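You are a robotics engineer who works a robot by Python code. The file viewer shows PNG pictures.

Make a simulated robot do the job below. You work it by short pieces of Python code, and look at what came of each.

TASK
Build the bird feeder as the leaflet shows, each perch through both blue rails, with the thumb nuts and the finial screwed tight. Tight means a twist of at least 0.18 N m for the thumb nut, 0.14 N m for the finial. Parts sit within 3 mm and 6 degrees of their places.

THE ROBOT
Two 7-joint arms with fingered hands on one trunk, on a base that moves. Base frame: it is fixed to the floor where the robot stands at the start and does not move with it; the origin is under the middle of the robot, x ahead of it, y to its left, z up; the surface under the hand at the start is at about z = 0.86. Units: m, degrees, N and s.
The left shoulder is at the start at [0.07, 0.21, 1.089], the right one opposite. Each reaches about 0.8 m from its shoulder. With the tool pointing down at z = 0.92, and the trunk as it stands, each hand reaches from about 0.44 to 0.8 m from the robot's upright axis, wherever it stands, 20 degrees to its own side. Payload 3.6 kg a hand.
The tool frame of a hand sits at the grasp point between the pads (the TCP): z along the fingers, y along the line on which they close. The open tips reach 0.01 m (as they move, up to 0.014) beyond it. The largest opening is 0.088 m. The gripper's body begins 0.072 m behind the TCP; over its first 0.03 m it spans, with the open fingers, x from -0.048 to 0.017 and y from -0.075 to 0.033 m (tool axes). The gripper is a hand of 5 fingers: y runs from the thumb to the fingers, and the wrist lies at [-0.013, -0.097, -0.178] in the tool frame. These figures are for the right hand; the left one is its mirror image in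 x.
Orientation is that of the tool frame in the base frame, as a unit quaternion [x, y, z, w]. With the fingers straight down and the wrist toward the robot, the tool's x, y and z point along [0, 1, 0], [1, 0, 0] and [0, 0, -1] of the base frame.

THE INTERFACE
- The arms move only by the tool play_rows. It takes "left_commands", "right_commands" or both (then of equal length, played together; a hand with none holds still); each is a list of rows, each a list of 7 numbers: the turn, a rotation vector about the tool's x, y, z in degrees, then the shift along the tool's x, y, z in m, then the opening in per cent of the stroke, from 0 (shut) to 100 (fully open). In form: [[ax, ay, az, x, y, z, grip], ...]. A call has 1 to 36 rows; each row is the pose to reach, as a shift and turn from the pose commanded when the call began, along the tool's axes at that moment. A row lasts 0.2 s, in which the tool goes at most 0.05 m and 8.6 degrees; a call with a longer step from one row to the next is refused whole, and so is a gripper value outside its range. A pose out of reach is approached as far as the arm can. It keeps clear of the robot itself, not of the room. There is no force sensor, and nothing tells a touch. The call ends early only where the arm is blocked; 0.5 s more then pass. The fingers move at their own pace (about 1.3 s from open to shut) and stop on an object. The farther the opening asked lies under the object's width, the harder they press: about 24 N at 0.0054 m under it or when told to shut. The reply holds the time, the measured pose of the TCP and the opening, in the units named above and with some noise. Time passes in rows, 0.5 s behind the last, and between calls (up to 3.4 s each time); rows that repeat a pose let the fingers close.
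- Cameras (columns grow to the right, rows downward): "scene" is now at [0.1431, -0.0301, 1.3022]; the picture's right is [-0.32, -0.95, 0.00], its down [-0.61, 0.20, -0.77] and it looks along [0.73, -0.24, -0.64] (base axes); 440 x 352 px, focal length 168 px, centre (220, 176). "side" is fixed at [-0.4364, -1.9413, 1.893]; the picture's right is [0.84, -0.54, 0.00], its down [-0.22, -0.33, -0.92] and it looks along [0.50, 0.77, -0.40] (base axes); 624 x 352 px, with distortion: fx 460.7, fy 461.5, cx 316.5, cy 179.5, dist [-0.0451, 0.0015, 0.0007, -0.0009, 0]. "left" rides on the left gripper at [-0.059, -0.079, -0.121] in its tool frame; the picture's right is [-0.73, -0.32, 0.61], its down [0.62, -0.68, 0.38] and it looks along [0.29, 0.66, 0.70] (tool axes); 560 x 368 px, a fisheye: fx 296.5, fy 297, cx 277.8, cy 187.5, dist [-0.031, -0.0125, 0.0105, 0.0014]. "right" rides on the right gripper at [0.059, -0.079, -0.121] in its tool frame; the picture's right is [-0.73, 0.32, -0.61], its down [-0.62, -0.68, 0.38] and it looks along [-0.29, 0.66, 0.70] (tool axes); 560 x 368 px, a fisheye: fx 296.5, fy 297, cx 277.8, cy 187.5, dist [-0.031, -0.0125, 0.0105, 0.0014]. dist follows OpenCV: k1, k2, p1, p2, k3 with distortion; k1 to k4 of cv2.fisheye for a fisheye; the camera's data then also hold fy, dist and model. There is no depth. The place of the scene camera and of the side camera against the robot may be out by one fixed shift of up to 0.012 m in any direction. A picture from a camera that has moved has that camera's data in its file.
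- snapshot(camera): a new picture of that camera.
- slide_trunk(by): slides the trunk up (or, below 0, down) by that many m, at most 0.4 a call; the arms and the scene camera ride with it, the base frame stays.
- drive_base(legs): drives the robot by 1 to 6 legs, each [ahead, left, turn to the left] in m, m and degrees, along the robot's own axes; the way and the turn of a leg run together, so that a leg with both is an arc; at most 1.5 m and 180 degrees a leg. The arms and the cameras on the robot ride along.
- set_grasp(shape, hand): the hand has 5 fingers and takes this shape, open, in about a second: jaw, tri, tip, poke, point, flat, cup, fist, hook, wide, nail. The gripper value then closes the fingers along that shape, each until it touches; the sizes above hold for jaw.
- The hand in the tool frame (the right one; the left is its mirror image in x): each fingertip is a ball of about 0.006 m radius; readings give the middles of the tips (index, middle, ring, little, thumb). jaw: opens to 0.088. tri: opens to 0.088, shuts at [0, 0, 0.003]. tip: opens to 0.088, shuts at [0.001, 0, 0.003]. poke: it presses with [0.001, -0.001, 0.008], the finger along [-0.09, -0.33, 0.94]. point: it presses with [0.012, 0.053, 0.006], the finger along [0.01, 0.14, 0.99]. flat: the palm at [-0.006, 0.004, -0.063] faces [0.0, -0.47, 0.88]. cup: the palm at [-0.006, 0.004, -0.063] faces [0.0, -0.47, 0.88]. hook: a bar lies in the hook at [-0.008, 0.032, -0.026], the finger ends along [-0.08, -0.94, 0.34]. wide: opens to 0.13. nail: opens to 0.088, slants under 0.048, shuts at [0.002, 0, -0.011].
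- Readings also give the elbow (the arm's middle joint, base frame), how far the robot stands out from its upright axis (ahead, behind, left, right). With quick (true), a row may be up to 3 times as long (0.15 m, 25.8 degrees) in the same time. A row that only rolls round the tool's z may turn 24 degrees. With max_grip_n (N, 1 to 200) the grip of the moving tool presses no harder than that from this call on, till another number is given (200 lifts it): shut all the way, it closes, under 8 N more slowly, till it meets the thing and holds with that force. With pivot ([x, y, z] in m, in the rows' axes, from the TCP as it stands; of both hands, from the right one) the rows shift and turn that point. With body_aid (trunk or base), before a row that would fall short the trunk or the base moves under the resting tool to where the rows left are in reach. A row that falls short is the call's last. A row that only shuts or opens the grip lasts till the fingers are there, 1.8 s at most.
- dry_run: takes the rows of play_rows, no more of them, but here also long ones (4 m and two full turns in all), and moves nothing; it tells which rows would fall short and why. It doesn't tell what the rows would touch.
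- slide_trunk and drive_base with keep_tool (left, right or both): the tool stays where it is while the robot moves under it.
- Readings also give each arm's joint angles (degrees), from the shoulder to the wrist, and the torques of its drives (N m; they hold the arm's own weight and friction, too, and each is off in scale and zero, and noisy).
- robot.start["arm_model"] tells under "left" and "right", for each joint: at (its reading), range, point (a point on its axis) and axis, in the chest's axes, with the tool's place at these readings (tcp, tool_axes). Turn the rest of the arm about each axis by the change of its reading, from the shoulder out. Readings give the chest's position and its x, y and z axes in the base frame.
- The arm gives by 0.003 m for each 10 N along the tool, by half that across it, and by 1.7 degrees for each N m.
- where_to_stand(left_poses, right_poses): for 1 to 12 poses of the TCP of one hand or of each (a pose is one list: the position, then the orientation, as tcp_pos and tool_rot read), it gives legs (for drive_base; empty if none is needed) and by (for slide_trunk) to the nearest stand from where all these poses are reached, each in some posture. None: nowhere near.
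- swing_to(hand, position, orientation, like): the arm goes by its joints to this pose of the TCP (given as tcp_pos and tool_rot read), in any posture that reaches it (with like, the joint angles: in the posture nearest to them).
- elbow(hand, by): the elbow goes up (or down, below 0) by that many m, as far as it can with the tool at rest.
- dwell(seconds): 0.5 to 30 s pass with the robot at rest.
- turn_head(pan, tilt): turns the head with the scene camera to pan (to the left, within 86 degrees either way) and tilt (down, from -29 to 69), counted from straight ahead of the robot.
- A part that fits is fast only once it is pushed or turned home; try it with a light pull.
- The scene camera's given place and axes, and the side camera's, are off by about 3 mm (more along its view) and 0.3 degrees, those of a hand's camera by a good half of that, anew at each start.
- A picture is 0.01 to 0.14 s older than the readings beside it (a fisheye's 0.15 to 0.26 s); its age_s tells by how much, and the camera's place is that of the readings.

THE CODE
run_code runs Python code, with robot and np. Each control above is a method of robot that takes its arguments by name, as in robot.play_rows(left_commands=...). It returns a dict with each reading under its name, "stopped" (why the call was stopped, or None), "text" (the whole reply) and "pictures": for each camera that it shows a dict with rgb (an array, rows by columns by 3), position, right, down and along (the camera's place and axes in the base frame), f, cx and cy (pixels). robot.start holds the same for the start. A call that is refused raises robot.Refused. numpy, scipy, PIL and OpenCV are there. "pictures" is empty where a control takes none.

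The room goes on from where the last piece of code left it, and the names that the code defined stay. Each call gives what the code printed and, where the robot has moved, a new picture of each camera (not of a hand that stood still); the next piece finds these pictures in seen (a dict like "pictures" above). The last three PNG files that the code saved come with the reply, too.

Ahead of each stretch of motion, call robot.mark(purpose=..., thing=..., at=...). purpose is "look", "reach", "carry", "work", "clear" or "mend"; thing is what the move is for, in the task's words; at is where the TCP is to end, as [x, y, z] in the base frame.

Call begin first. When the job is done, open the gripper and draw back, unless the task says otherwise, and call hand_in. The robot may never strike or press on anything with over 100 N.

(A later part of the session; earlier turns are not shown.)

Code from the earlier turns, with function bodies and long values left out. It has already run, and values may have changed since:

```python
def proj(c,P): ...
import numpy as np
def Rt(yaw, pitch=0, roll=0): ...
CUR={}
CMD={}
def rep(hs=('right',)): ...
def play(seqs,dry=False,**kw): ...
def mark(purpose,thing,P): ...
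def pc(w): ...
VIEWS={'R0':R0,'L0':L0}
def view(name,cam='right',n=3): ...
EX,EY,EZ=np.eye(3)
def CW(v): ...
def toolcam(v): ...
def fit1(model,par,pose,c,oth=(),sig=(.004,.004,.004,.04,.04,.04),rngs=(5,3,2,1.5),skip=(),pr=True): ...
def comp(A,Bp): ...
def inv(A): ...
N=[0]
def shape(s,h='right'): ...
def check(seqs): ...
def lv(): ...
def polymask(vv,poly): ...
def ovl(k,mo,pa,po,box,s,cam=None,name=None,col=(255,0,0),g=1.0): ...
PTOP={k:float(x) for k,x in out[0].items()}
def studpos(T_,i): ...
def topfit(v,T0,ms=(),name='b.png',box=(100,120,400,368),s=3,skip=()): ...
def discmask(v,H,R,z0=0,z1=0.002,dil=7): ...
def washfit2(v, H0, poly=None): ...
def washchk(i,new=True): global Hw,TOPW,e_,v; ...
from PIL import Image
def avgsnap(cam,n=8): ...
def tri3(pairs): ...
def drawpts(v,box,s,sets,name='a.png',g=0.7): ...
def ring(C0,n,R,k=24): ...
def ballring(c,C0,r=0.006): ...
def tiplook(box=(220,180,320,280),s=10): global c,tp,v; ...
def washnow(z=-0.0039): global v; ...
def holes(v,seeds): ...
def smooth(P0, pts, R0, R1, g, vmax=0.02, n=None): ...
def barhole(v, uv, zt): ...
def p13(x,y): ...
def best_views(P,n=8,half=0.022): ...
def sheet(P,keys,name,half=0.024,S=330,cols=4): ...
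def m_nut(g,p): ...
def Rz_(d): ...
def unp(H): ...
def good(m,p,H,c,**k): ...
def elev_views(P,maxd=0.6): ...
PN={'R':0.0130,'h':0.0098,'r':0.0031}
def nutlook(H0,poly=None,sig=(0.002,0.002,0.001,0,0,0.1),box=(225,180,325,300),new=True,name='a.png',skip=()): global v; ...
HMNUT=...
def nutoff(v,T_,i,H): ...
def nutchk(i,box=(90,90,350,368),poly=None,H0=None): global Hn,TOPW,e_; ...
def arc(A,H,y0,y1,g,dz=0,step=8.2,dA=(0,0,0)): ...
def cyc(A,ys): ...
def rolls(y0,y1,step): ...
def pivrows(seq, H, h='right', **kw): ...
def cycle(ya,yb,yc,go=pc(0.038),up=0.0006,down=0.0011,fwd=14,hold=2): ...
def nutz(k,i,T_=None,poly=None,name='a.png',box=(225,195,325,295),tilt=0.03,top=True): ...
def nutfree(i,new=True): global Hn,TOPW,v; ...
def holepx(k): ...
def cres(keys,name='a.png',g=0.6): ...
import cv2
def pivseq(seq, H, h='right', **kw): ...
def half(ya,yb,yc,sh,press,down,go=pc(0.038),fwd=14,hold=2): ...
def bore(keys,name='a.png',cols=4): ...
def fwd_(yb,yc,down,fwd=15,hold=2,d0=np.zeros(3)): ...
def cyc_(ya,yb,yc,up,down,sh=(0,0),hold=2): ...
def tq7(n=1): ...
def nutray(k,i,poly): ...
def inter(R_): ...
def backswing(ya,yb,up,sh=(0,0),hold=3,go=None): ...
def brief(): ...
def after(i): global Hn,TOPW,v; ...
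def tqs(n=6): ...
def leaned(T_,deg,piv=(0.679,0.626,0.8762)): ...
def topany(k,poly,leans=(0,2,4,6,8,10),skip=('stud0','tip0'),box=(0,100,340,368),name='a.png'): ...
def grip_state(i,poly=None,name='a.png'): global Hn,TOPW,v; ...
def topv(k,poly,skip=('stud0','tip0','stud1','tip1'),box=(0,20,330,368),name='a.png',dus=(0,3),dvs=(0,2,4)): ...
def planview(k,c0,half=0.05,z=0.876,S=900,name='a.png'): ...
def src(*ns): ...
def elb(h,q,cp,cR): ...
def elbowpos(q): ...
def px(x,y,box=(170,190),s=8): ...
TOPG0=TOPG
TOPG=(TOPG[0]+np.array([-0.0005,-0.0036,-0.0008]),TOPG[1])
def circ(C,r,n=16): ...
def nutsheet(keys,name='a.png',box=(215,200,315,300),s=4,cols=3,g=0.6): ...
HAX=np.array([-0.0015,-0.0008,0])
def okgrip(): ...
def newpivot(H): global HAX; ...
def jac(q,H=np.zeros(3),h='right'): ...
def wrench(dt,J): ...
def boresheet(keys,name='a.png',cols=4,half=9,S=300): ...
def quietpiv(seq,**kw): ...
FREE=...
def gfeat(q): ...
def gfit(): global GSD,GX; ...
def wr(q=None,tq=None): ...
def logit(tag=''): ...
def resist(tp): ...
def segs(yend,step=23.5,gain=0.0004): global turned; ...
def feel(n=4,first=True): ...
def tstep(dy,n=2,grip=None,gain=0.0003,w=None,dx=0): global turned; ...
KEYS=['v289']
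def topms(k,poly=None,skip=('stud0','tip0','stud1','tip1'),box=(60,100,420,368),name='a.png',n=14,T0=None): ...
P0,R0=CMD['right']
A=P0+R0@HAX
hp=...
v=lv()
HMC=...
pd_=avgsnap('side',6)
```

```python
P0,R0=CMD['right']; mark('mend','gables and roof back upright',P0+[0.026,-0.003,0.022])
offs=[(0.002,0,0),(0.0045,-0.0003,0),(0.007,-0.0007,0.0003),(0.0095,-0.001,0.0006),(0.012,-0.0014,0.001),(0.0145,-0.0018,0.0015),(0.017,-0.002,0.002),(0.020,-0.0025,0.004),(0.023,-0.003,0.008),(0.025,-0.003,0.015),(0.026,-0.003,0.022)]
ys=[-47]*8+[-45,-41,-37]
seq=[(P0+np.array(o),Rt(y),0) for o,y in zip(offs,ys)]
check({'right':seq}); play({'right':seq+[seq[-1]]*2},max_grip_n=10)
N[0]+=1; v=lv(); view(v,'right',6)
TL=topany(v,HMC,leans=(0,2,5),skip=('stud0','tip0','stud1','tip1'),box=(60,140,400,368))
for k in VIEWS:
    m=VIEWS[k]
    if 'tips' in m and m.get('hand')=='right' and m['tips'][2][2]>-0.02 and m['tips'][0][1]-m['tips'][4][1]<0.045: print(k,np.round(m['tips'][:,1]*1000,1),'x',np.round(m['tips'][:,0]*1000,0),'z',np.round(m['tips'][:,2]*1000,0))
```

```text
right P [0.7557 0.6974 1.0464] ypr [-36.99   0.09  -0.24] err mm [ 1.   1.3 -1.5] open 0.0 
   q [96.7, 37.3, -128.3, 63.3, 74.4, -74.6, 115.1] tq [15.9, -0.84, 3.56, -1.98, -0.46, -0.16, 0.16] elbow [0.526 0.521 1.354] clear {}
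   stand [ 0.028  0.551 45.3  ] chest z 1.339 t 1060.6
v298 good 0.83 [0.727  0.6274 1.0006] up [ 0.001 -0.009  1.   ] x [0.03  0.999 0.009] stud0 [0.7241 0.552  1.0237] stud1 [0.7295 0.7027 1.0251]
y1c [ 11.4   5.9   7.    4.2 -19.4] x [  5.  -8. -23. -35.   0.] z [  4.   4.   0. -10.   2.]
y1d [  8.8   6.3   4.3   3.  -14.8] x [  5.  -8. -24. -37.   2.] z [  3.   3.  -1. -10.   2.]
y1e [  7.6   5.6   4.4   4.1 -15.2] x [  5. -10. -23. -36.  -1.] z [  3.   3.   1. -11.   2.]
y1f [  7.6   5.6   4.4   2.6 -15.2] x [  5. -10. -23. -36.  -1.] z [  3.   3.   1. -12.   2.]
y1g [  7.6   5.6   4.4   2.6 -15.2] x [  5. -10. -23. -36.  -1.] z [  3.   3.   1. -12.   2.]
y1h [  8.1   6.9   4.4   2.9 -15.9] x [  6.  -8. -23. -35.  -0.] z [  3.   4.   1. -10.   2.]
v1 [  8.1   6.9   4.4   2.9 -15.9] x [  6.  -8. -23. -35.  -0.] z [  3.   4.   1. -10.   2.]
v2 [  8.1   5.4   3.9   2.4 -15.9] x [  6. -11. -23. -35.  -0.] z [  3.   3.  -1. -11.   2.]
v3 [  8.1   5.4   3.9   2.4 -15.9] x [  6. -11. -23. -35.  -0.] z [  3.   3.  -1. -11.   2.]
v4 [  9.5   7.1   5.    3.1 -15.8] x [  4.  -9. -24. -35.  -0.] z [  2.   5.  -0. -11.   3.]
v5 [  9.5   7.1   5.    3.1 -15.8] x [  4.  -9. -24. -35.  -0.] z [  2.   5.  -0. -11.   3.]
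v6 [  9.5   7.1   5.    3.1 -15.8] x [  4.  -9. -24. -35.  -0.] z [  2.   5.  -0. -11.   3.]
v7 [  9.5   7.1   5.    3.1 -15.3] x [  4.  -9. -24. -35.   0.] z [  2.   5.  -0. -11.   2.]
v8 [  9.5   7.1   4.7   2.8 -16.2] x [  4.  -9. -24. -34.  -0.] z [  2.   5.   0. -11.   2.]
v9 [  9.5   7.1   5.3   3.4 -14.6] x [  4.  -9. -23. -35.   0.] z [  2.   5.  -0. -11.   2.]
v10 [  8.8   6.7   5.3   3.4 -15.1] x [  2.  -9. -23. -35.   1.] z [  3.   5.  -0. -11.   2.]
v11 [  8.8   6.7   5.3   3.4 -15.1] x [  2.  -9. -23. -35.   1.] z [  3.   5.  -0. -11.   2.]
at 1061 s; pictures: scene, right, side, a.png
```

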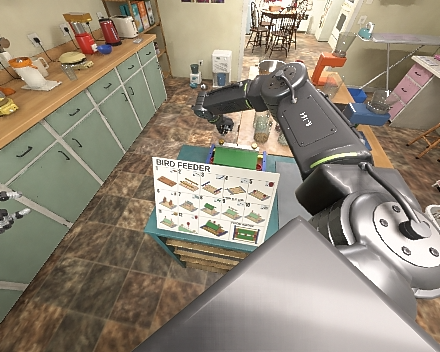

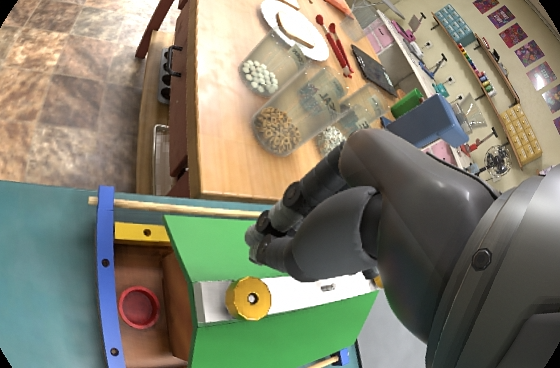

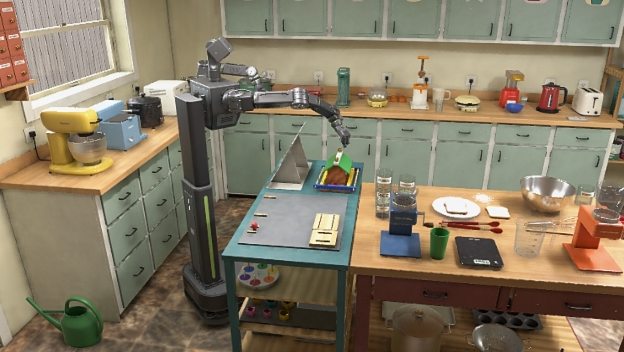

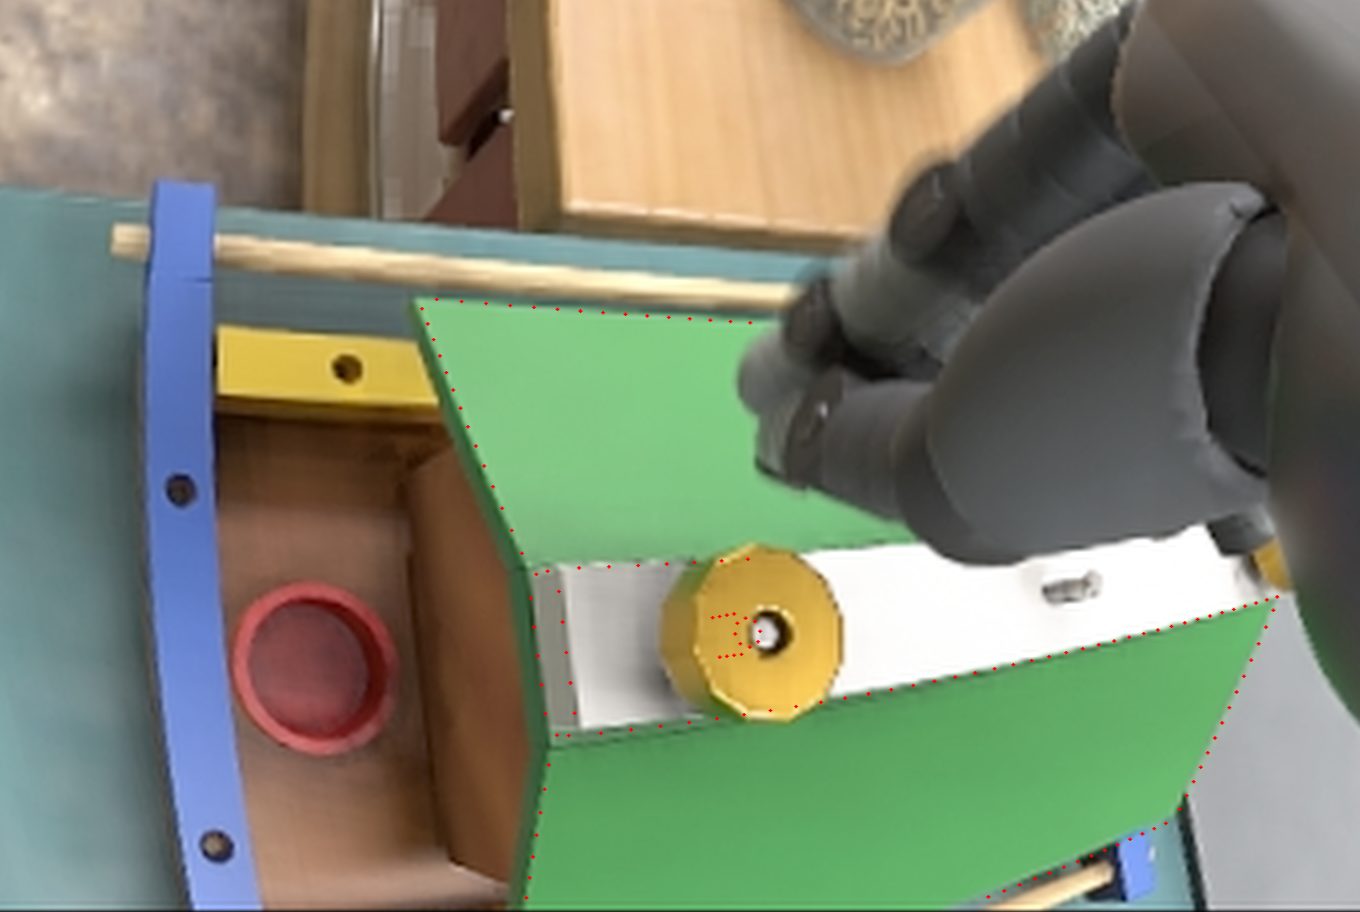

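```python
def nutphase(k,S,poly,name='a.png',z0=-0.0085,half=32,s=10):
    # S: stud tip in the world
    polymask(k,poly); c=CW(k); L=[]
    for ph in range(0,30,5):
        for dz in (0,-0.0015,0.0015):
            H=unp(fit1(m_nut,PN,(S+[0,0,z0+dz],Rz_(ph)),c,sig=(0.002,0.002,0.001,0.005,0.005,0.15),rngs=(5,3,2,1.5,1.2),pr=False)); L.append((good(m_nut,PN,H,c),np.degrees(np.arctan2(H[1][1,0],H[1][0,0]))%30,H))
    L.sort(key=lambda a:-a[0]); g,ph,H=L[0]; print(k,'nut',np.round(H[0],4),'phase %.1f good %.2f'%(ph,g),[(round(a,2),round(b,1)) for a,b,_ in L[1:6]])
    uv=proj(c,H[0]+[0,0,0.005]); x,y=int(uv[0]),int(uv[1]); a=np.radians(ph+15+30*np.arange(12)); X=H[0]+np.c_[np.cos(a)*PN['R'],np.sin(a)*PN['R'],0*a+PN['h']]
    if name: drawpts(k,(x-half,y-half,x+half,y+half),s,[(c,X,(255,0,0))],name,g=0.9)
    return H,ph
HL,phL=nutphase('v298',studpos(TL,1),HMC,'a.png')
HR_,phR=nutphase('v264',studpos(TOPG0,0),HMC,'b.png')
_=nutphase('v270',studpos(TOPG,0),HMNUT,'c.png')
```

```text
v298 nut [0.7288 0.7003 1.0183] phase 21.4 good 0.83 [(np.float64(0.82), np.float64(8.4)), (np.float64(0.81), np.float64(16.8)), (np.float64(0.81), np.float64(17.9)), (np.float64(0.81), np.float64(18.0)), (np.float64(0.81), np.float64(18.5))]
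v264 nut [0.7237 0.5497 1.016 ] phase 21.5 good 0.96 [(np.float64(0.92), np.float64(21.5)), (np.float64(0.92), np.float64(21.4)), (np.float64(0.92), np.float64(21.4)), (np.float64(0.91), np.float64(25.7)), (np.float64(0.91), np.float64(25.3))]
v270 nut [0.7238 0.5467 1.0167] phase 3.5 good 0.94 [(np.float64(0.94), np.float64(26.4)), (np.float64(0.93), np.float64(27.2)), (np.float64(0.93), np.float64(26.1)), (np.float64(0.91), np.float64(26.8)), (np.float64(0.91), np.float64(22.1))]
at 1061 s; pictures: a.png, b.png, c.png
```

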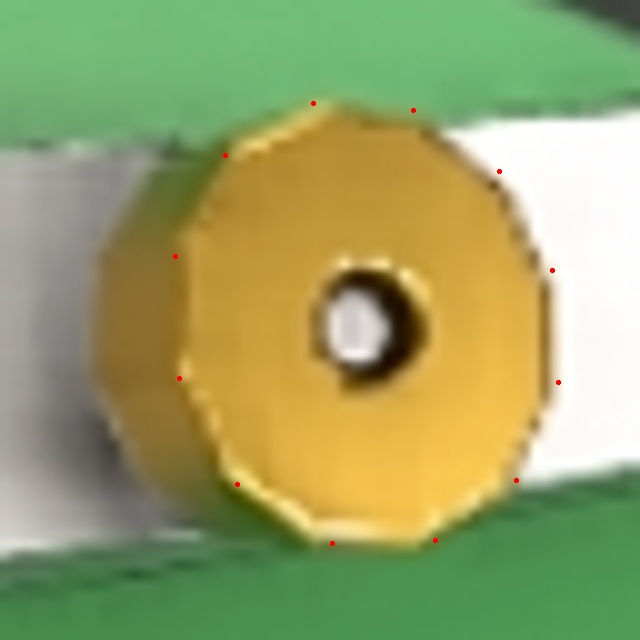

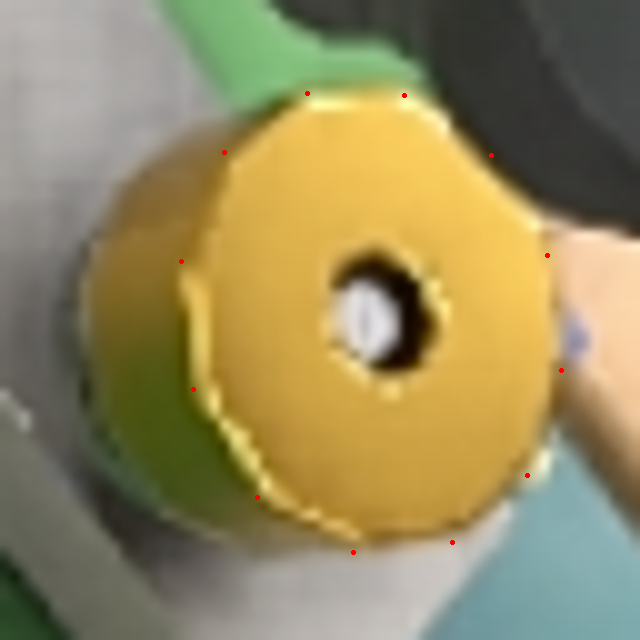

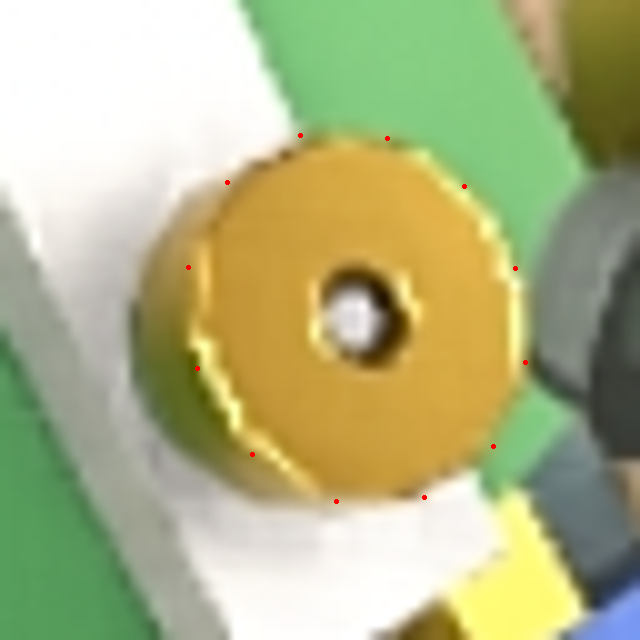

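```python
NB1=np.array([0.7288,0.7003,1.0170]); HJ=np.array([-0.005,-0.001,0.006])
mark('reach','left thumb nut',NB1-Rt(50)@HJ)
shape('jaw','right')
P0,R0=CMD['right']; GJ=pc(0.044); R1=Rt(50); Pt=NB1-R1@HJ+[0,0,0.016]
seq=smooth(P0,[Pt],R0,R1,GJ,vmax=0.02); check({'right':seq}); play({'right':seq+[seq[-1]]*2},max_grip_n=10)
FREE.append((CUR['right_joint angles'],CUR['right_joint torques']))
N[0]+=1; v=lv(); view(v,'right',4); print(v,np.round(VIEWS[v]['tips']*1000,1))
Image.fromarray(VIEWS[v]['rgb']).crop((180,150,380,330)).resize((1200,1080),Image.BICUBIC).save('c.png')
```

```text
right P [0.7259 0.7043 1.0384] ypr [50.22 -0.07  0.09] err mm [ 0.3  0.  -0.6] open 0.0442 
   q [94.9, 60.4, -121.2, 81.3, 80.3, -28.6, 25.7] tq [12.29, -0.32, 5.07, -1.07, 0.0, 0.42, 0.11] elbow [0.53  0.397 1.345] clear {'leaf': 0.106}
   stand [ 0.028  0.551 45.3  ] chest z 1.3431 t 1066.0
v299 [[  5.   27.9   2.9]
 [ -8.8  28.4   2.5]
 [-23.2  28.    0.5]
 [-36.1  29.2 -10.2]
 [  0.2 -29.5   2.4]]
at 1066 s; pictures: scene, right, side, c.png
```

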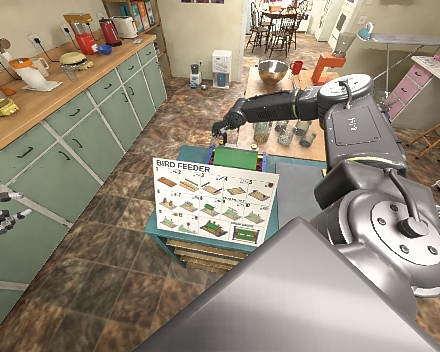

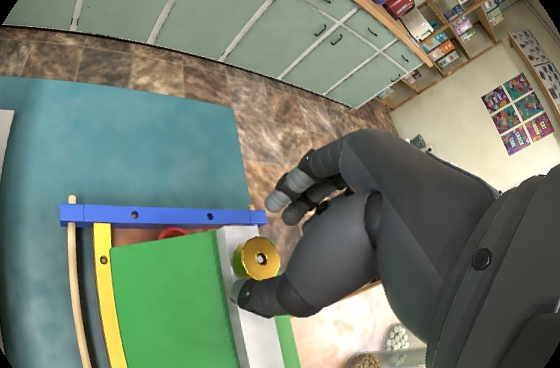

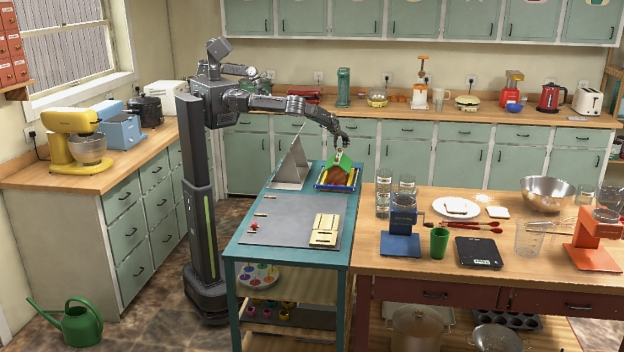

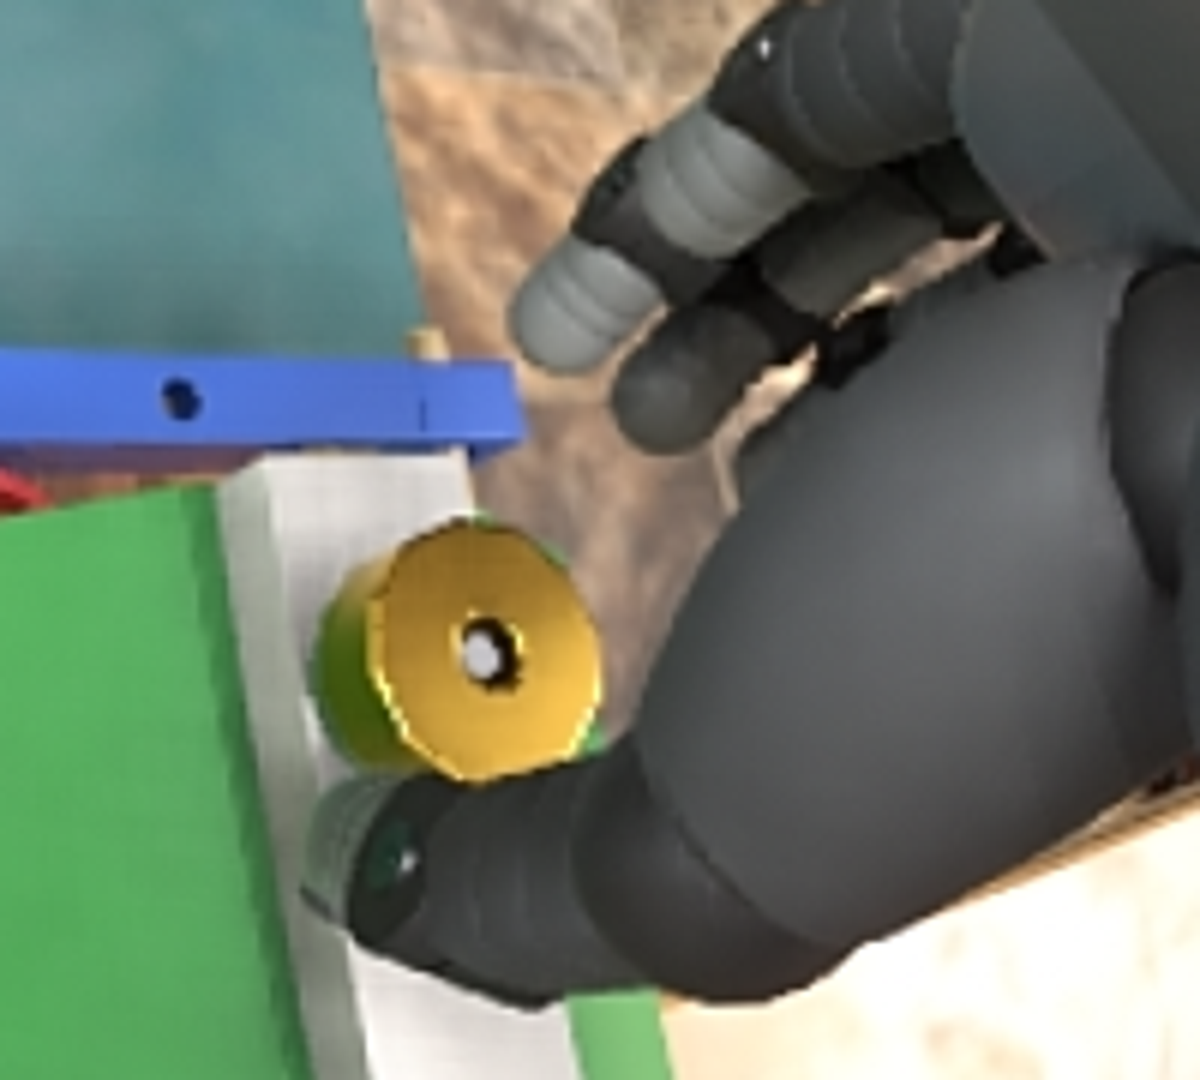

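```python
HMJ=[(230,285),(240,277),(262,280),(280,274),(285,260),(295,240),(282,224),(280,212),(264,208),(264,196),(276,178),(300,155),(345,122),(560,120),(560,368),(420,368),(420,346),(398,326),(386,296),(378,280),(340,305),(305,320),(270,320),(236,306)]
def nutin(k,i,poly=HMJ,zr=0.0163,name='a.png',T0=None):
    T_=topms(k,poly=poly,name='b.png',n=6,T0=T0); S=studpos(T_,i); zb=S[2]-PTOP['zt']+zr
    polymask(k,poly); c=CW(k); L=[]
    for ph in range(0,30,6):
        H=unp(fit1(m_nut,PN,(np.array([S[0],S[1],zb]),Rz_(ph)),c,sig=(0.002,0.002,0.0003,0.003,0.003,0.15),rngs=(5,3,2,1.5,1.2),pr=False)); L.append((good(m_nut,PN,H,c),H))
    L.sort(key=lambda a:-a[0]); g,H=L[0]; Ht=comp(inv(toolcam(k)),H); uv=proj(c,H[0]); x,y=int(uv[0]),int(uv[1])
    print(k,'nut',np.round(H[0],4),'minus stud',np.round((H[0]-S)[:2]*1000,1),'phase %.0f'%(np.degrees(np.arctan2(H[1][1,0],H[1][0,0]))%30),'in tool',np.round(Ht[0]*1000,1),'good %.2f'%g)
    ovl(k,m_nut,PN,H,(x-35,y-40,x+45,y+35),10,name=name,g=0.8); return Ht[0],T_
hn,TOPW=nutin(v,1,T0=TOPG0)
```

```text
v299 good 0.83 [0.7257 0.6246 1.0009] yaw 88.6 up [ 0.006 -0.019  1.   ] stud0 [0.7234 0.549  1.0232] stud1 [0.728  0.6996 1.0261]
v299 nut [0.7271 0.6988 1.0186] minus stud [-0.9 -0.9] phase 18 in tool [-4.1 -4.9 19.1] good 0.85
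at 1066 s; pictures: b.png, a.png
```

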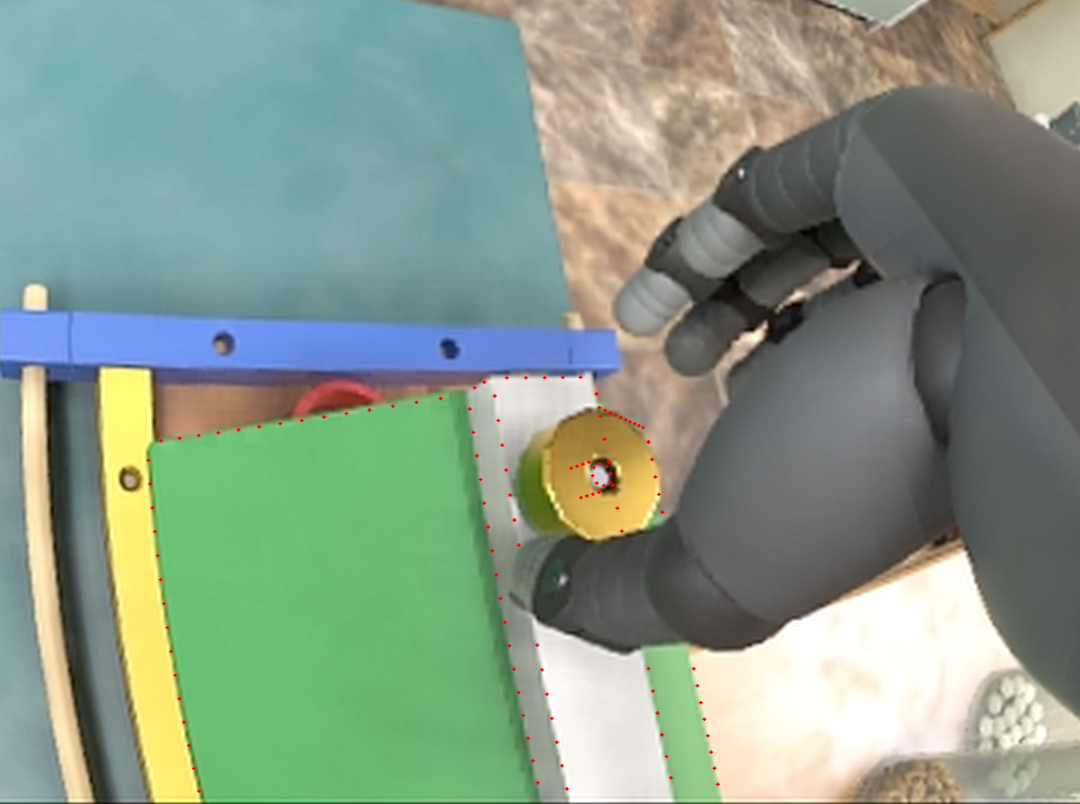

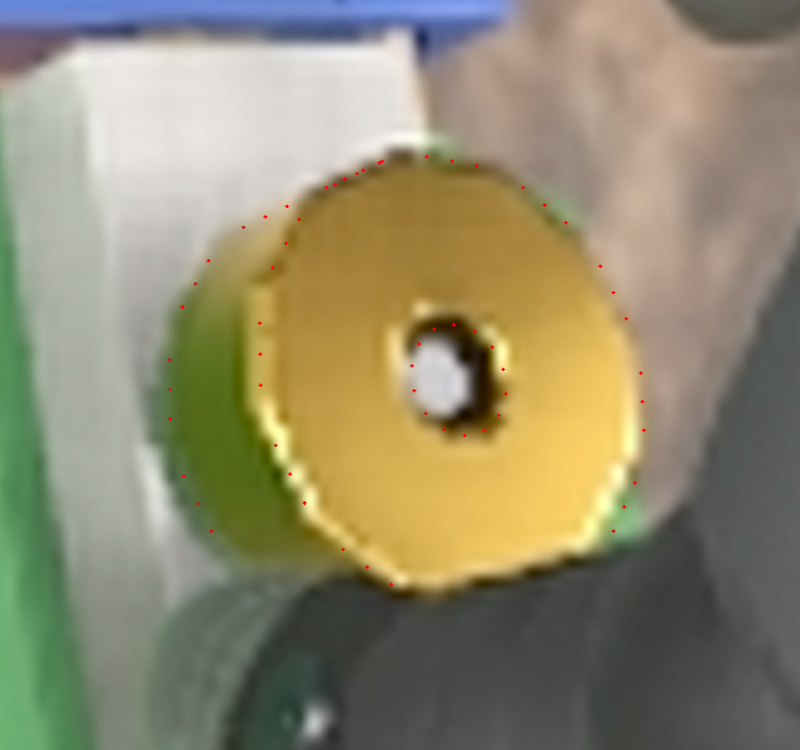

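```python
P0,R0=CMD['right']; d=R0@np.array([0.0006,-0.0035,0]); Pt=P0+d; Pt[2]=1.0252
seq=smooth(P0,[Pt],R0,R0,GJ,vmax=0.006); play({'right':seq+[seq[-1]]*2})
FREE.append((CUR['right_joint angles'],CUR['right_joint torques']))
N[0]+=1; v=lv(); view(v,'right',4); hn,TOPW=nutin(v,1,T0=TOPG0)
```

```text
right P [0.7238 0.7027 1.0264] ypr [50.22 -0.07  0.09] err mm [0.9 0.7 1.2] open 0.0442 
   q [93.4, 60.3, -121.3, 81.2, 78.5, -27.2, 27.3] tq [12.41, -0.24, 5.53, -1.03, -0.1, 0.45, 0.1] elbow [0.529 0.396 1.339] clear {'leaf': 0.101, 'feeder': 0.117}
   stand [ 0.028  0.551 45.3  ] chest z 1.3431 t 1067.2
v300 good 0.79 [0.7256 0.6252 1.0015] yaw 88.4 up [ 0.008 -0.009  1.   ] stud0 [0.723  0.5498 1.0246] stud1 [0.7281 0.7005 1.0259]
v300 nut [0.7275 0.6991 1.0184] minus stud [-0.6 -1.4] phase 19 in tool [-5.  -1.   7.5] good 0.80
at 1067 s; pictures: scene, right, side, b.png, a.png
```

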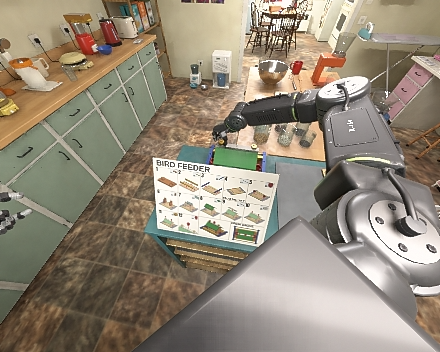

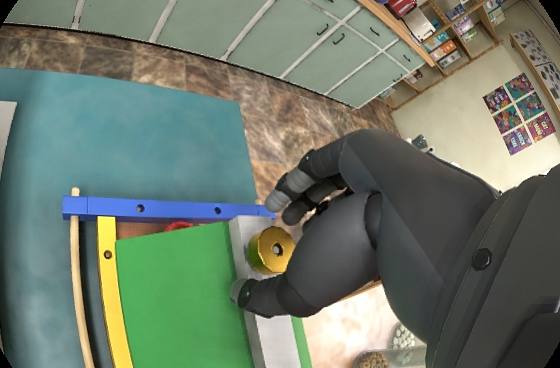

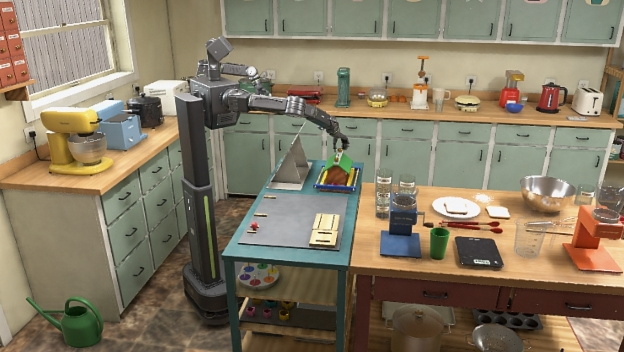

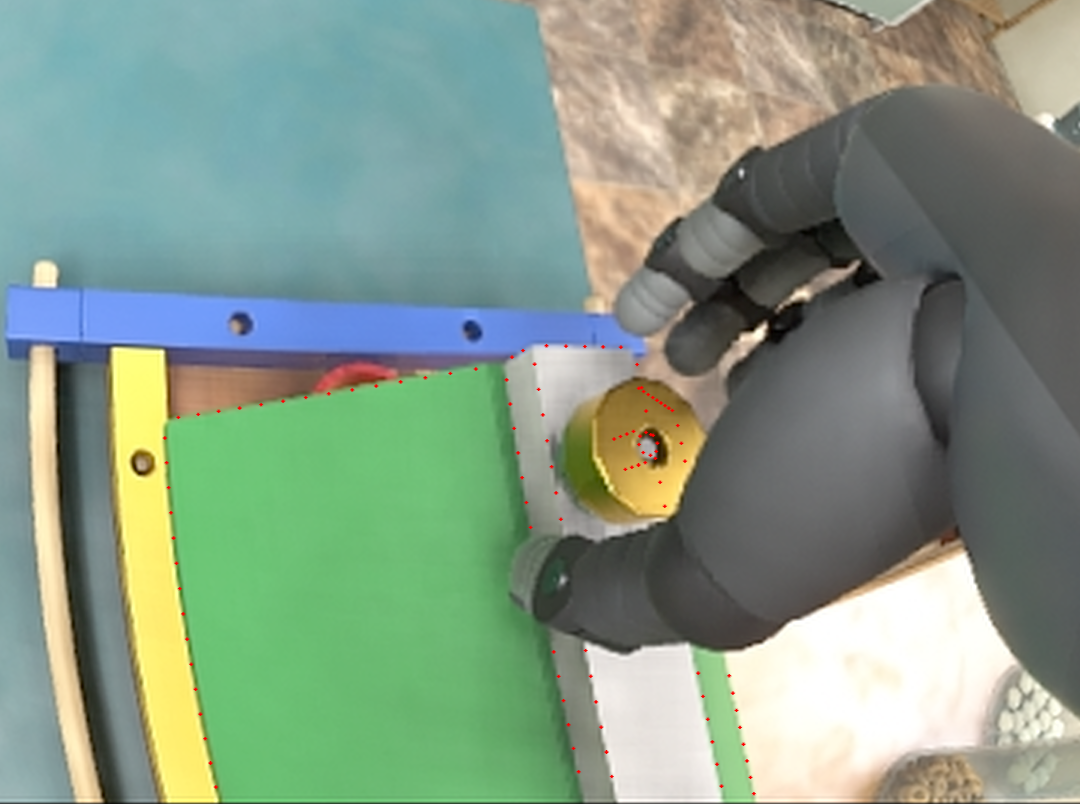

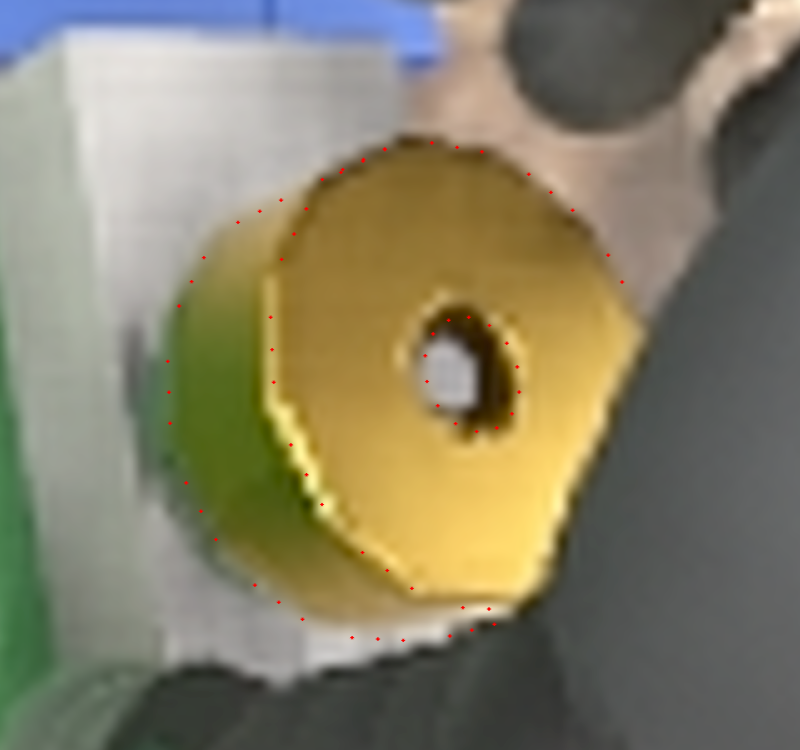

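```python
HAX=np.array([-0.005,-0.001,0]); mark('work','left thumb nut',CMD['right'][0])
def tips(): return np.round(np.array(CUR['right_fingertips'])*1000,1)
quietpiv([(50,GJ,-EZ*0.001),(50,0,-EZ*0.001),(50,0,-EZ*0.001),(50,0,-EZ*0.001),(50,0,-EZ*0.001)],max_grip_n=4); print(tips(),CUR['right_opening'],np.round(wr()[0],2))
N[0]+=1; v=lv(); view(v,'right',4); print(np.round(holepx(v),1),np.round(holepx('v300'),1))
nutsheet(['v300',v],'c.png',box=(225,185,335,300),s=6,cols=2,g=0.6)
```

```text
[[  5.2  13.5   2.6]
 [ -9.8  17.2   3.9]
 [-23.4   8.8   0.2]
 [-34.9  10.   -9.9]
 [ -0.1 -16.5   4. ]] 0.0186 [-1.7   0.79  1.08  0.04]
[280.  239.1] [278.7 248.7]
at 1070 s; pictures: scene, right, side, c.png
```

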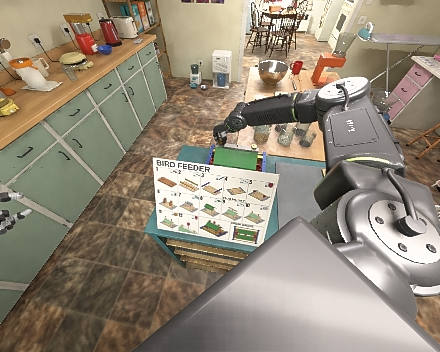

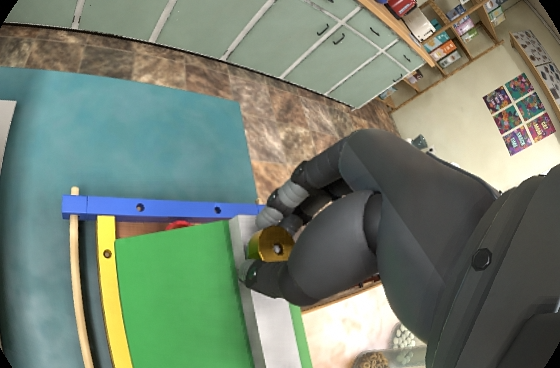

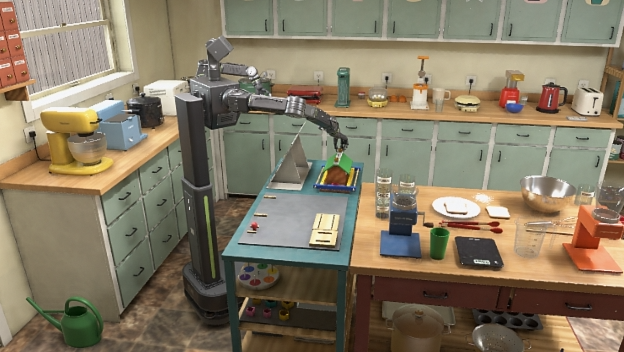

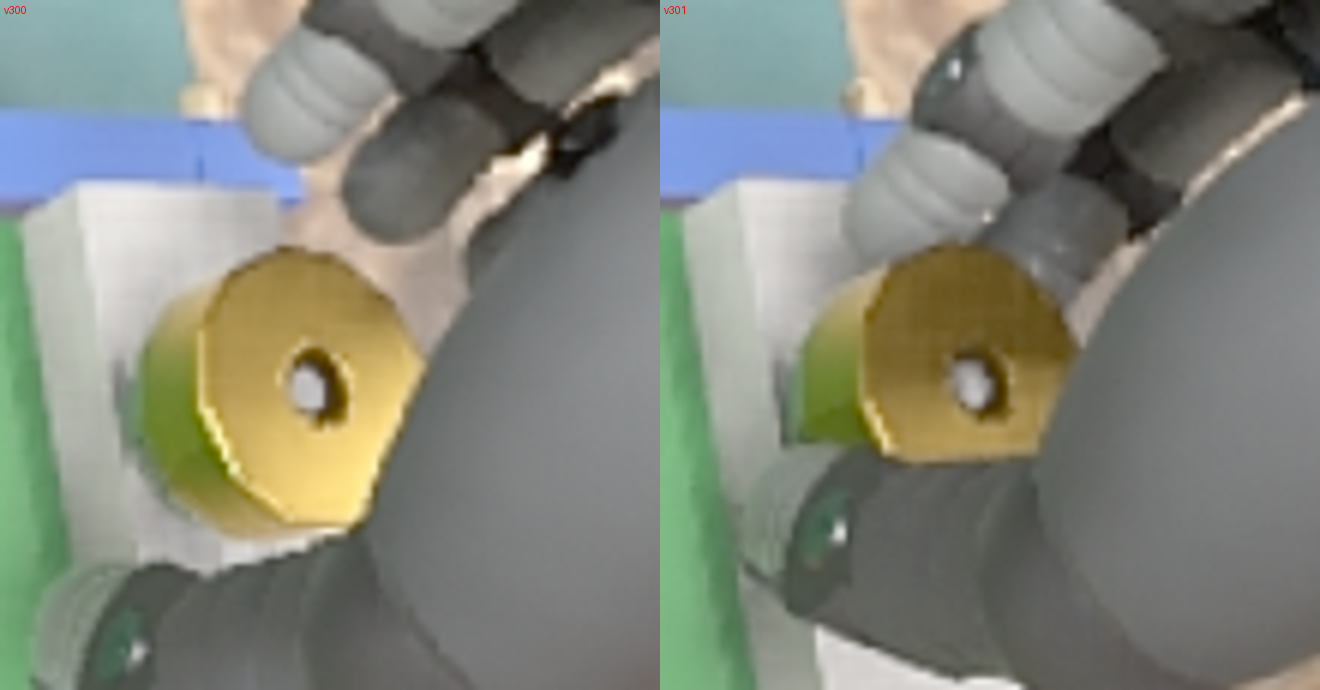

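```python
quietpiv([(50,0,0*EZ),(50,0,0*EZ)],max_grip_n=14); print(tips(),CUR['right_opening'],np.round(wr()[0],2))
N[0]+=1; v=lv(); view(v,'right',4)
nutsheet(['v301',v],'c.png',box=(225,185,335,300),s=6,cols=2,g=0.6)
```

```text
[[  4.3  11.2   2.8]
 [ -9.   15.6   4.1]
 [-23.1   8.   -0.6]
 [-35.    9.7  -9.9]
 [  2.6 -15.1   2.1]] 0.0165 [-2.01  0.23  0.08  0.03]
at 1070 s; pictures: scene, side, c.png
```

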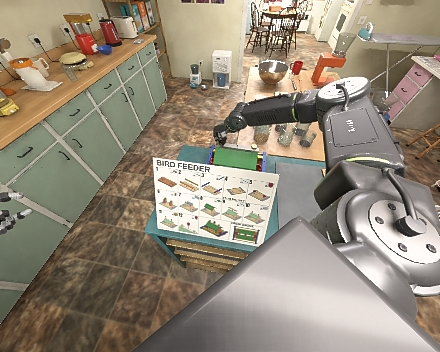

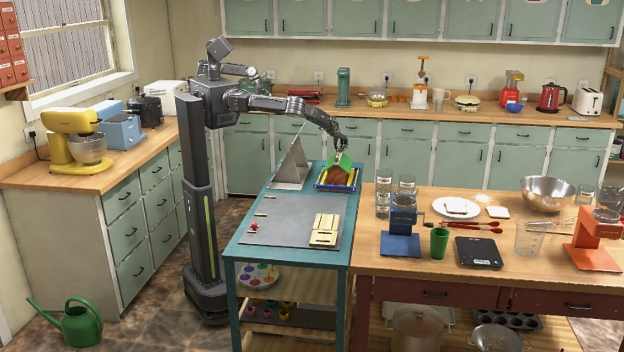

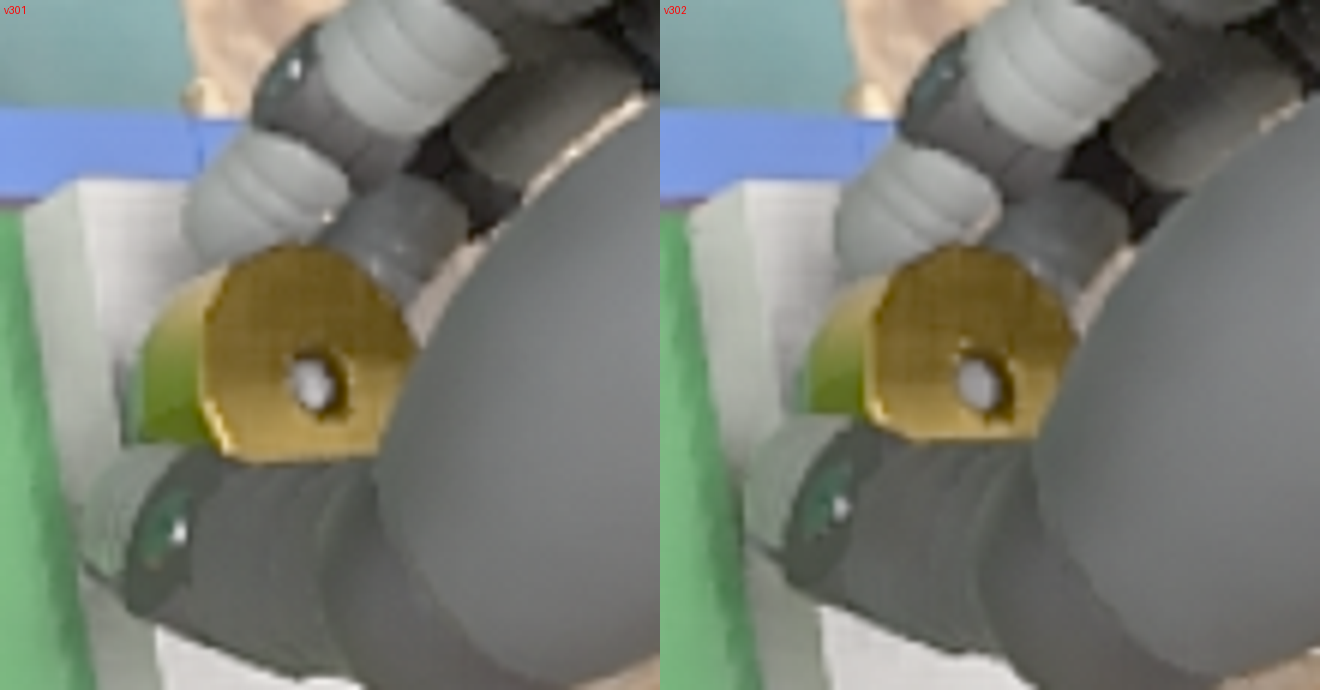

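```python
P0,R0=CMD['right']; d=R0@np.array([-0.0042,0.0003,0]); 
play({'right':[(P0,R0,GJ),(P0+d*0.5,R0,GJ),(P0+d,R0,GJ),(P0+d,R0,GJ),(P0+d,R0,GJ)]})
FREE.append((CUR['right_joint angles'],CUR['right_joint torques']))
N[0]+=1; v=lv(); view(v,'right',8); hn,TOPW=nutin(v,1,T0=TOPG0)
def phase12(k,C,name=None,zt=None):
    # C: centre of the nut's top face in the world; 12th harmonic of the outline
    c=CW(k); im=VIEWS[k]['rgb'].astype(np.float32); mk=VIEWS[k]['mask']
    th=np.radians(np.arange(0,360,2.)); rr=np.arange(0.0105,0.0150,0.00005)
    X=C+np.stack([np.cos(th)[:,None]*rr,np.sin(th)[:,None]*rr,np.zeros((len(th),len(rr)))],-1)
    uv=np.array([proj(c,p) for p in X[:,::10].reshape(-1,3)]).reshape(len(th),-1,2); uv=np.stack([np.array([np.interp(np.arange(len(rr)),np.arange(0,len(rr),10),u[:,j]) for u in uv]) for j in (0,1)],-1).astype(np.float32)
    Pm=cv2.remap(im,uv[...,0],uv[...,1],cv2.INTER_CUBIC); M=cv2.remap(mk.astype(np.float32),uv[...,0],uv[...,1],cv2.INTER_LINEAR).max(1)<0.01
    Gd=np.linalg.norm(np.gradient(cv2.GaussianBlur(Pm,(0,0),sigmaX=3,sigmaY=0.6),axis=1),axis=2); Gd/=Gd.max(1,keepdims=True)+1e-6
    best=[]
    for ph in np.arange(0,30,1.):
        a=(np.degrees(th)-ph+15)%30-15; sc=-1
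        for R_ in np.arange(0.0124,0.0134,0.0001):
            r0=R_*np.cos(np.radians(15))/np.cos(np.radians(a))
            for dx in np.arange(-0.0006,0.00061,0.00015):
                for dy in np.arange(-0.0006,0.00061,0.00015):
                    idx=np.clip(((r0+dx*np.cos(th)+dy*np.sin(th)-rr[0])/0.00005).round().astype(int),0,len(rr)-1); sc=max(sc,Gd[np.arange(len(th)),idx][M].mean())
        best.append(sc)
    best=np.array(best); z=(best*np.exp(1j*np.radians(np.arange(30)*12))).sum(); ph=np.degrees(np.angle(z))/12%30
    print(k,'phase %.1f'%ph,'amp %.3f'%(abs(z)/15),'peak',np.argmax(best),'n',M.sum())
    if name: Image.fromarray(np.clip(Pm,0,255).astype(np.uint8).transpose(1,0,2)[::-1]).resize((1440,360),Image.BICUBIC).save(name)
    return ph
def ntop(k,h): return comp(toolcam(k),(np.array(h),np.eye(3)))[0]+[0,0,PN['h']]
phase12(v,ntop(v,hn),'c.png'); phase12('v299',np.array([0.7271,0.6988,1.0186+0.0098])); phase12('v298',HL[0]+[0,0,0.0098]); phase12('v264',HR_[0]+[0,0,0.0098]); phase12('v270',np.array([0.7238,0.5467,1.0167+0.0098]))
```

```text
right P [0.7267 0.7001 1.0262] ypr [50.22 -0.06  0.25] err mm [0.3 0.6 2. ] open 0.0436 
   q [93.1, 60.4, -121.1, 80.6, 79.7, -26.9, 25.8] tq [12.49, -0.57, 4.96, -1.4, -0.11, 0.46, 0.09] elbow [0.528 0.398 1.336] clear {'leaf': 0.103, 'feeder': 0.117}
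   stand [ 0.028  0.551 45.3  ] chest z 1.3431 t 1072.6
v303 good 0.73 [0.7266 0.6307 1.0009] yaw 88.6 up [ 0.002 -0.019  1.   ] stud0 [0.7242 0.5551 1.0232] stud1 [0.7287 0.7057 1.0261]
v303 nut [0.7283 0.705  1.0186] minus stud [-0.4 -0.8] phase 5 in tool [1.9 3.5 6.1] good 0.46
v303 phase 10.6 amp 0.008 peak 11 n 92
v299 phase 15.2 amp 0.038 peak 15 n 118
v298 phase 18.5 amp 0.067 peak 18 n 117
v264 phase 27.5 amp 0.087 peak 27 n 38
v270 phase 25.4 amp 0.053 peak 24 n 143
at 1073 s; pictures: scene, right, side, b.png, a.png, c.png
```

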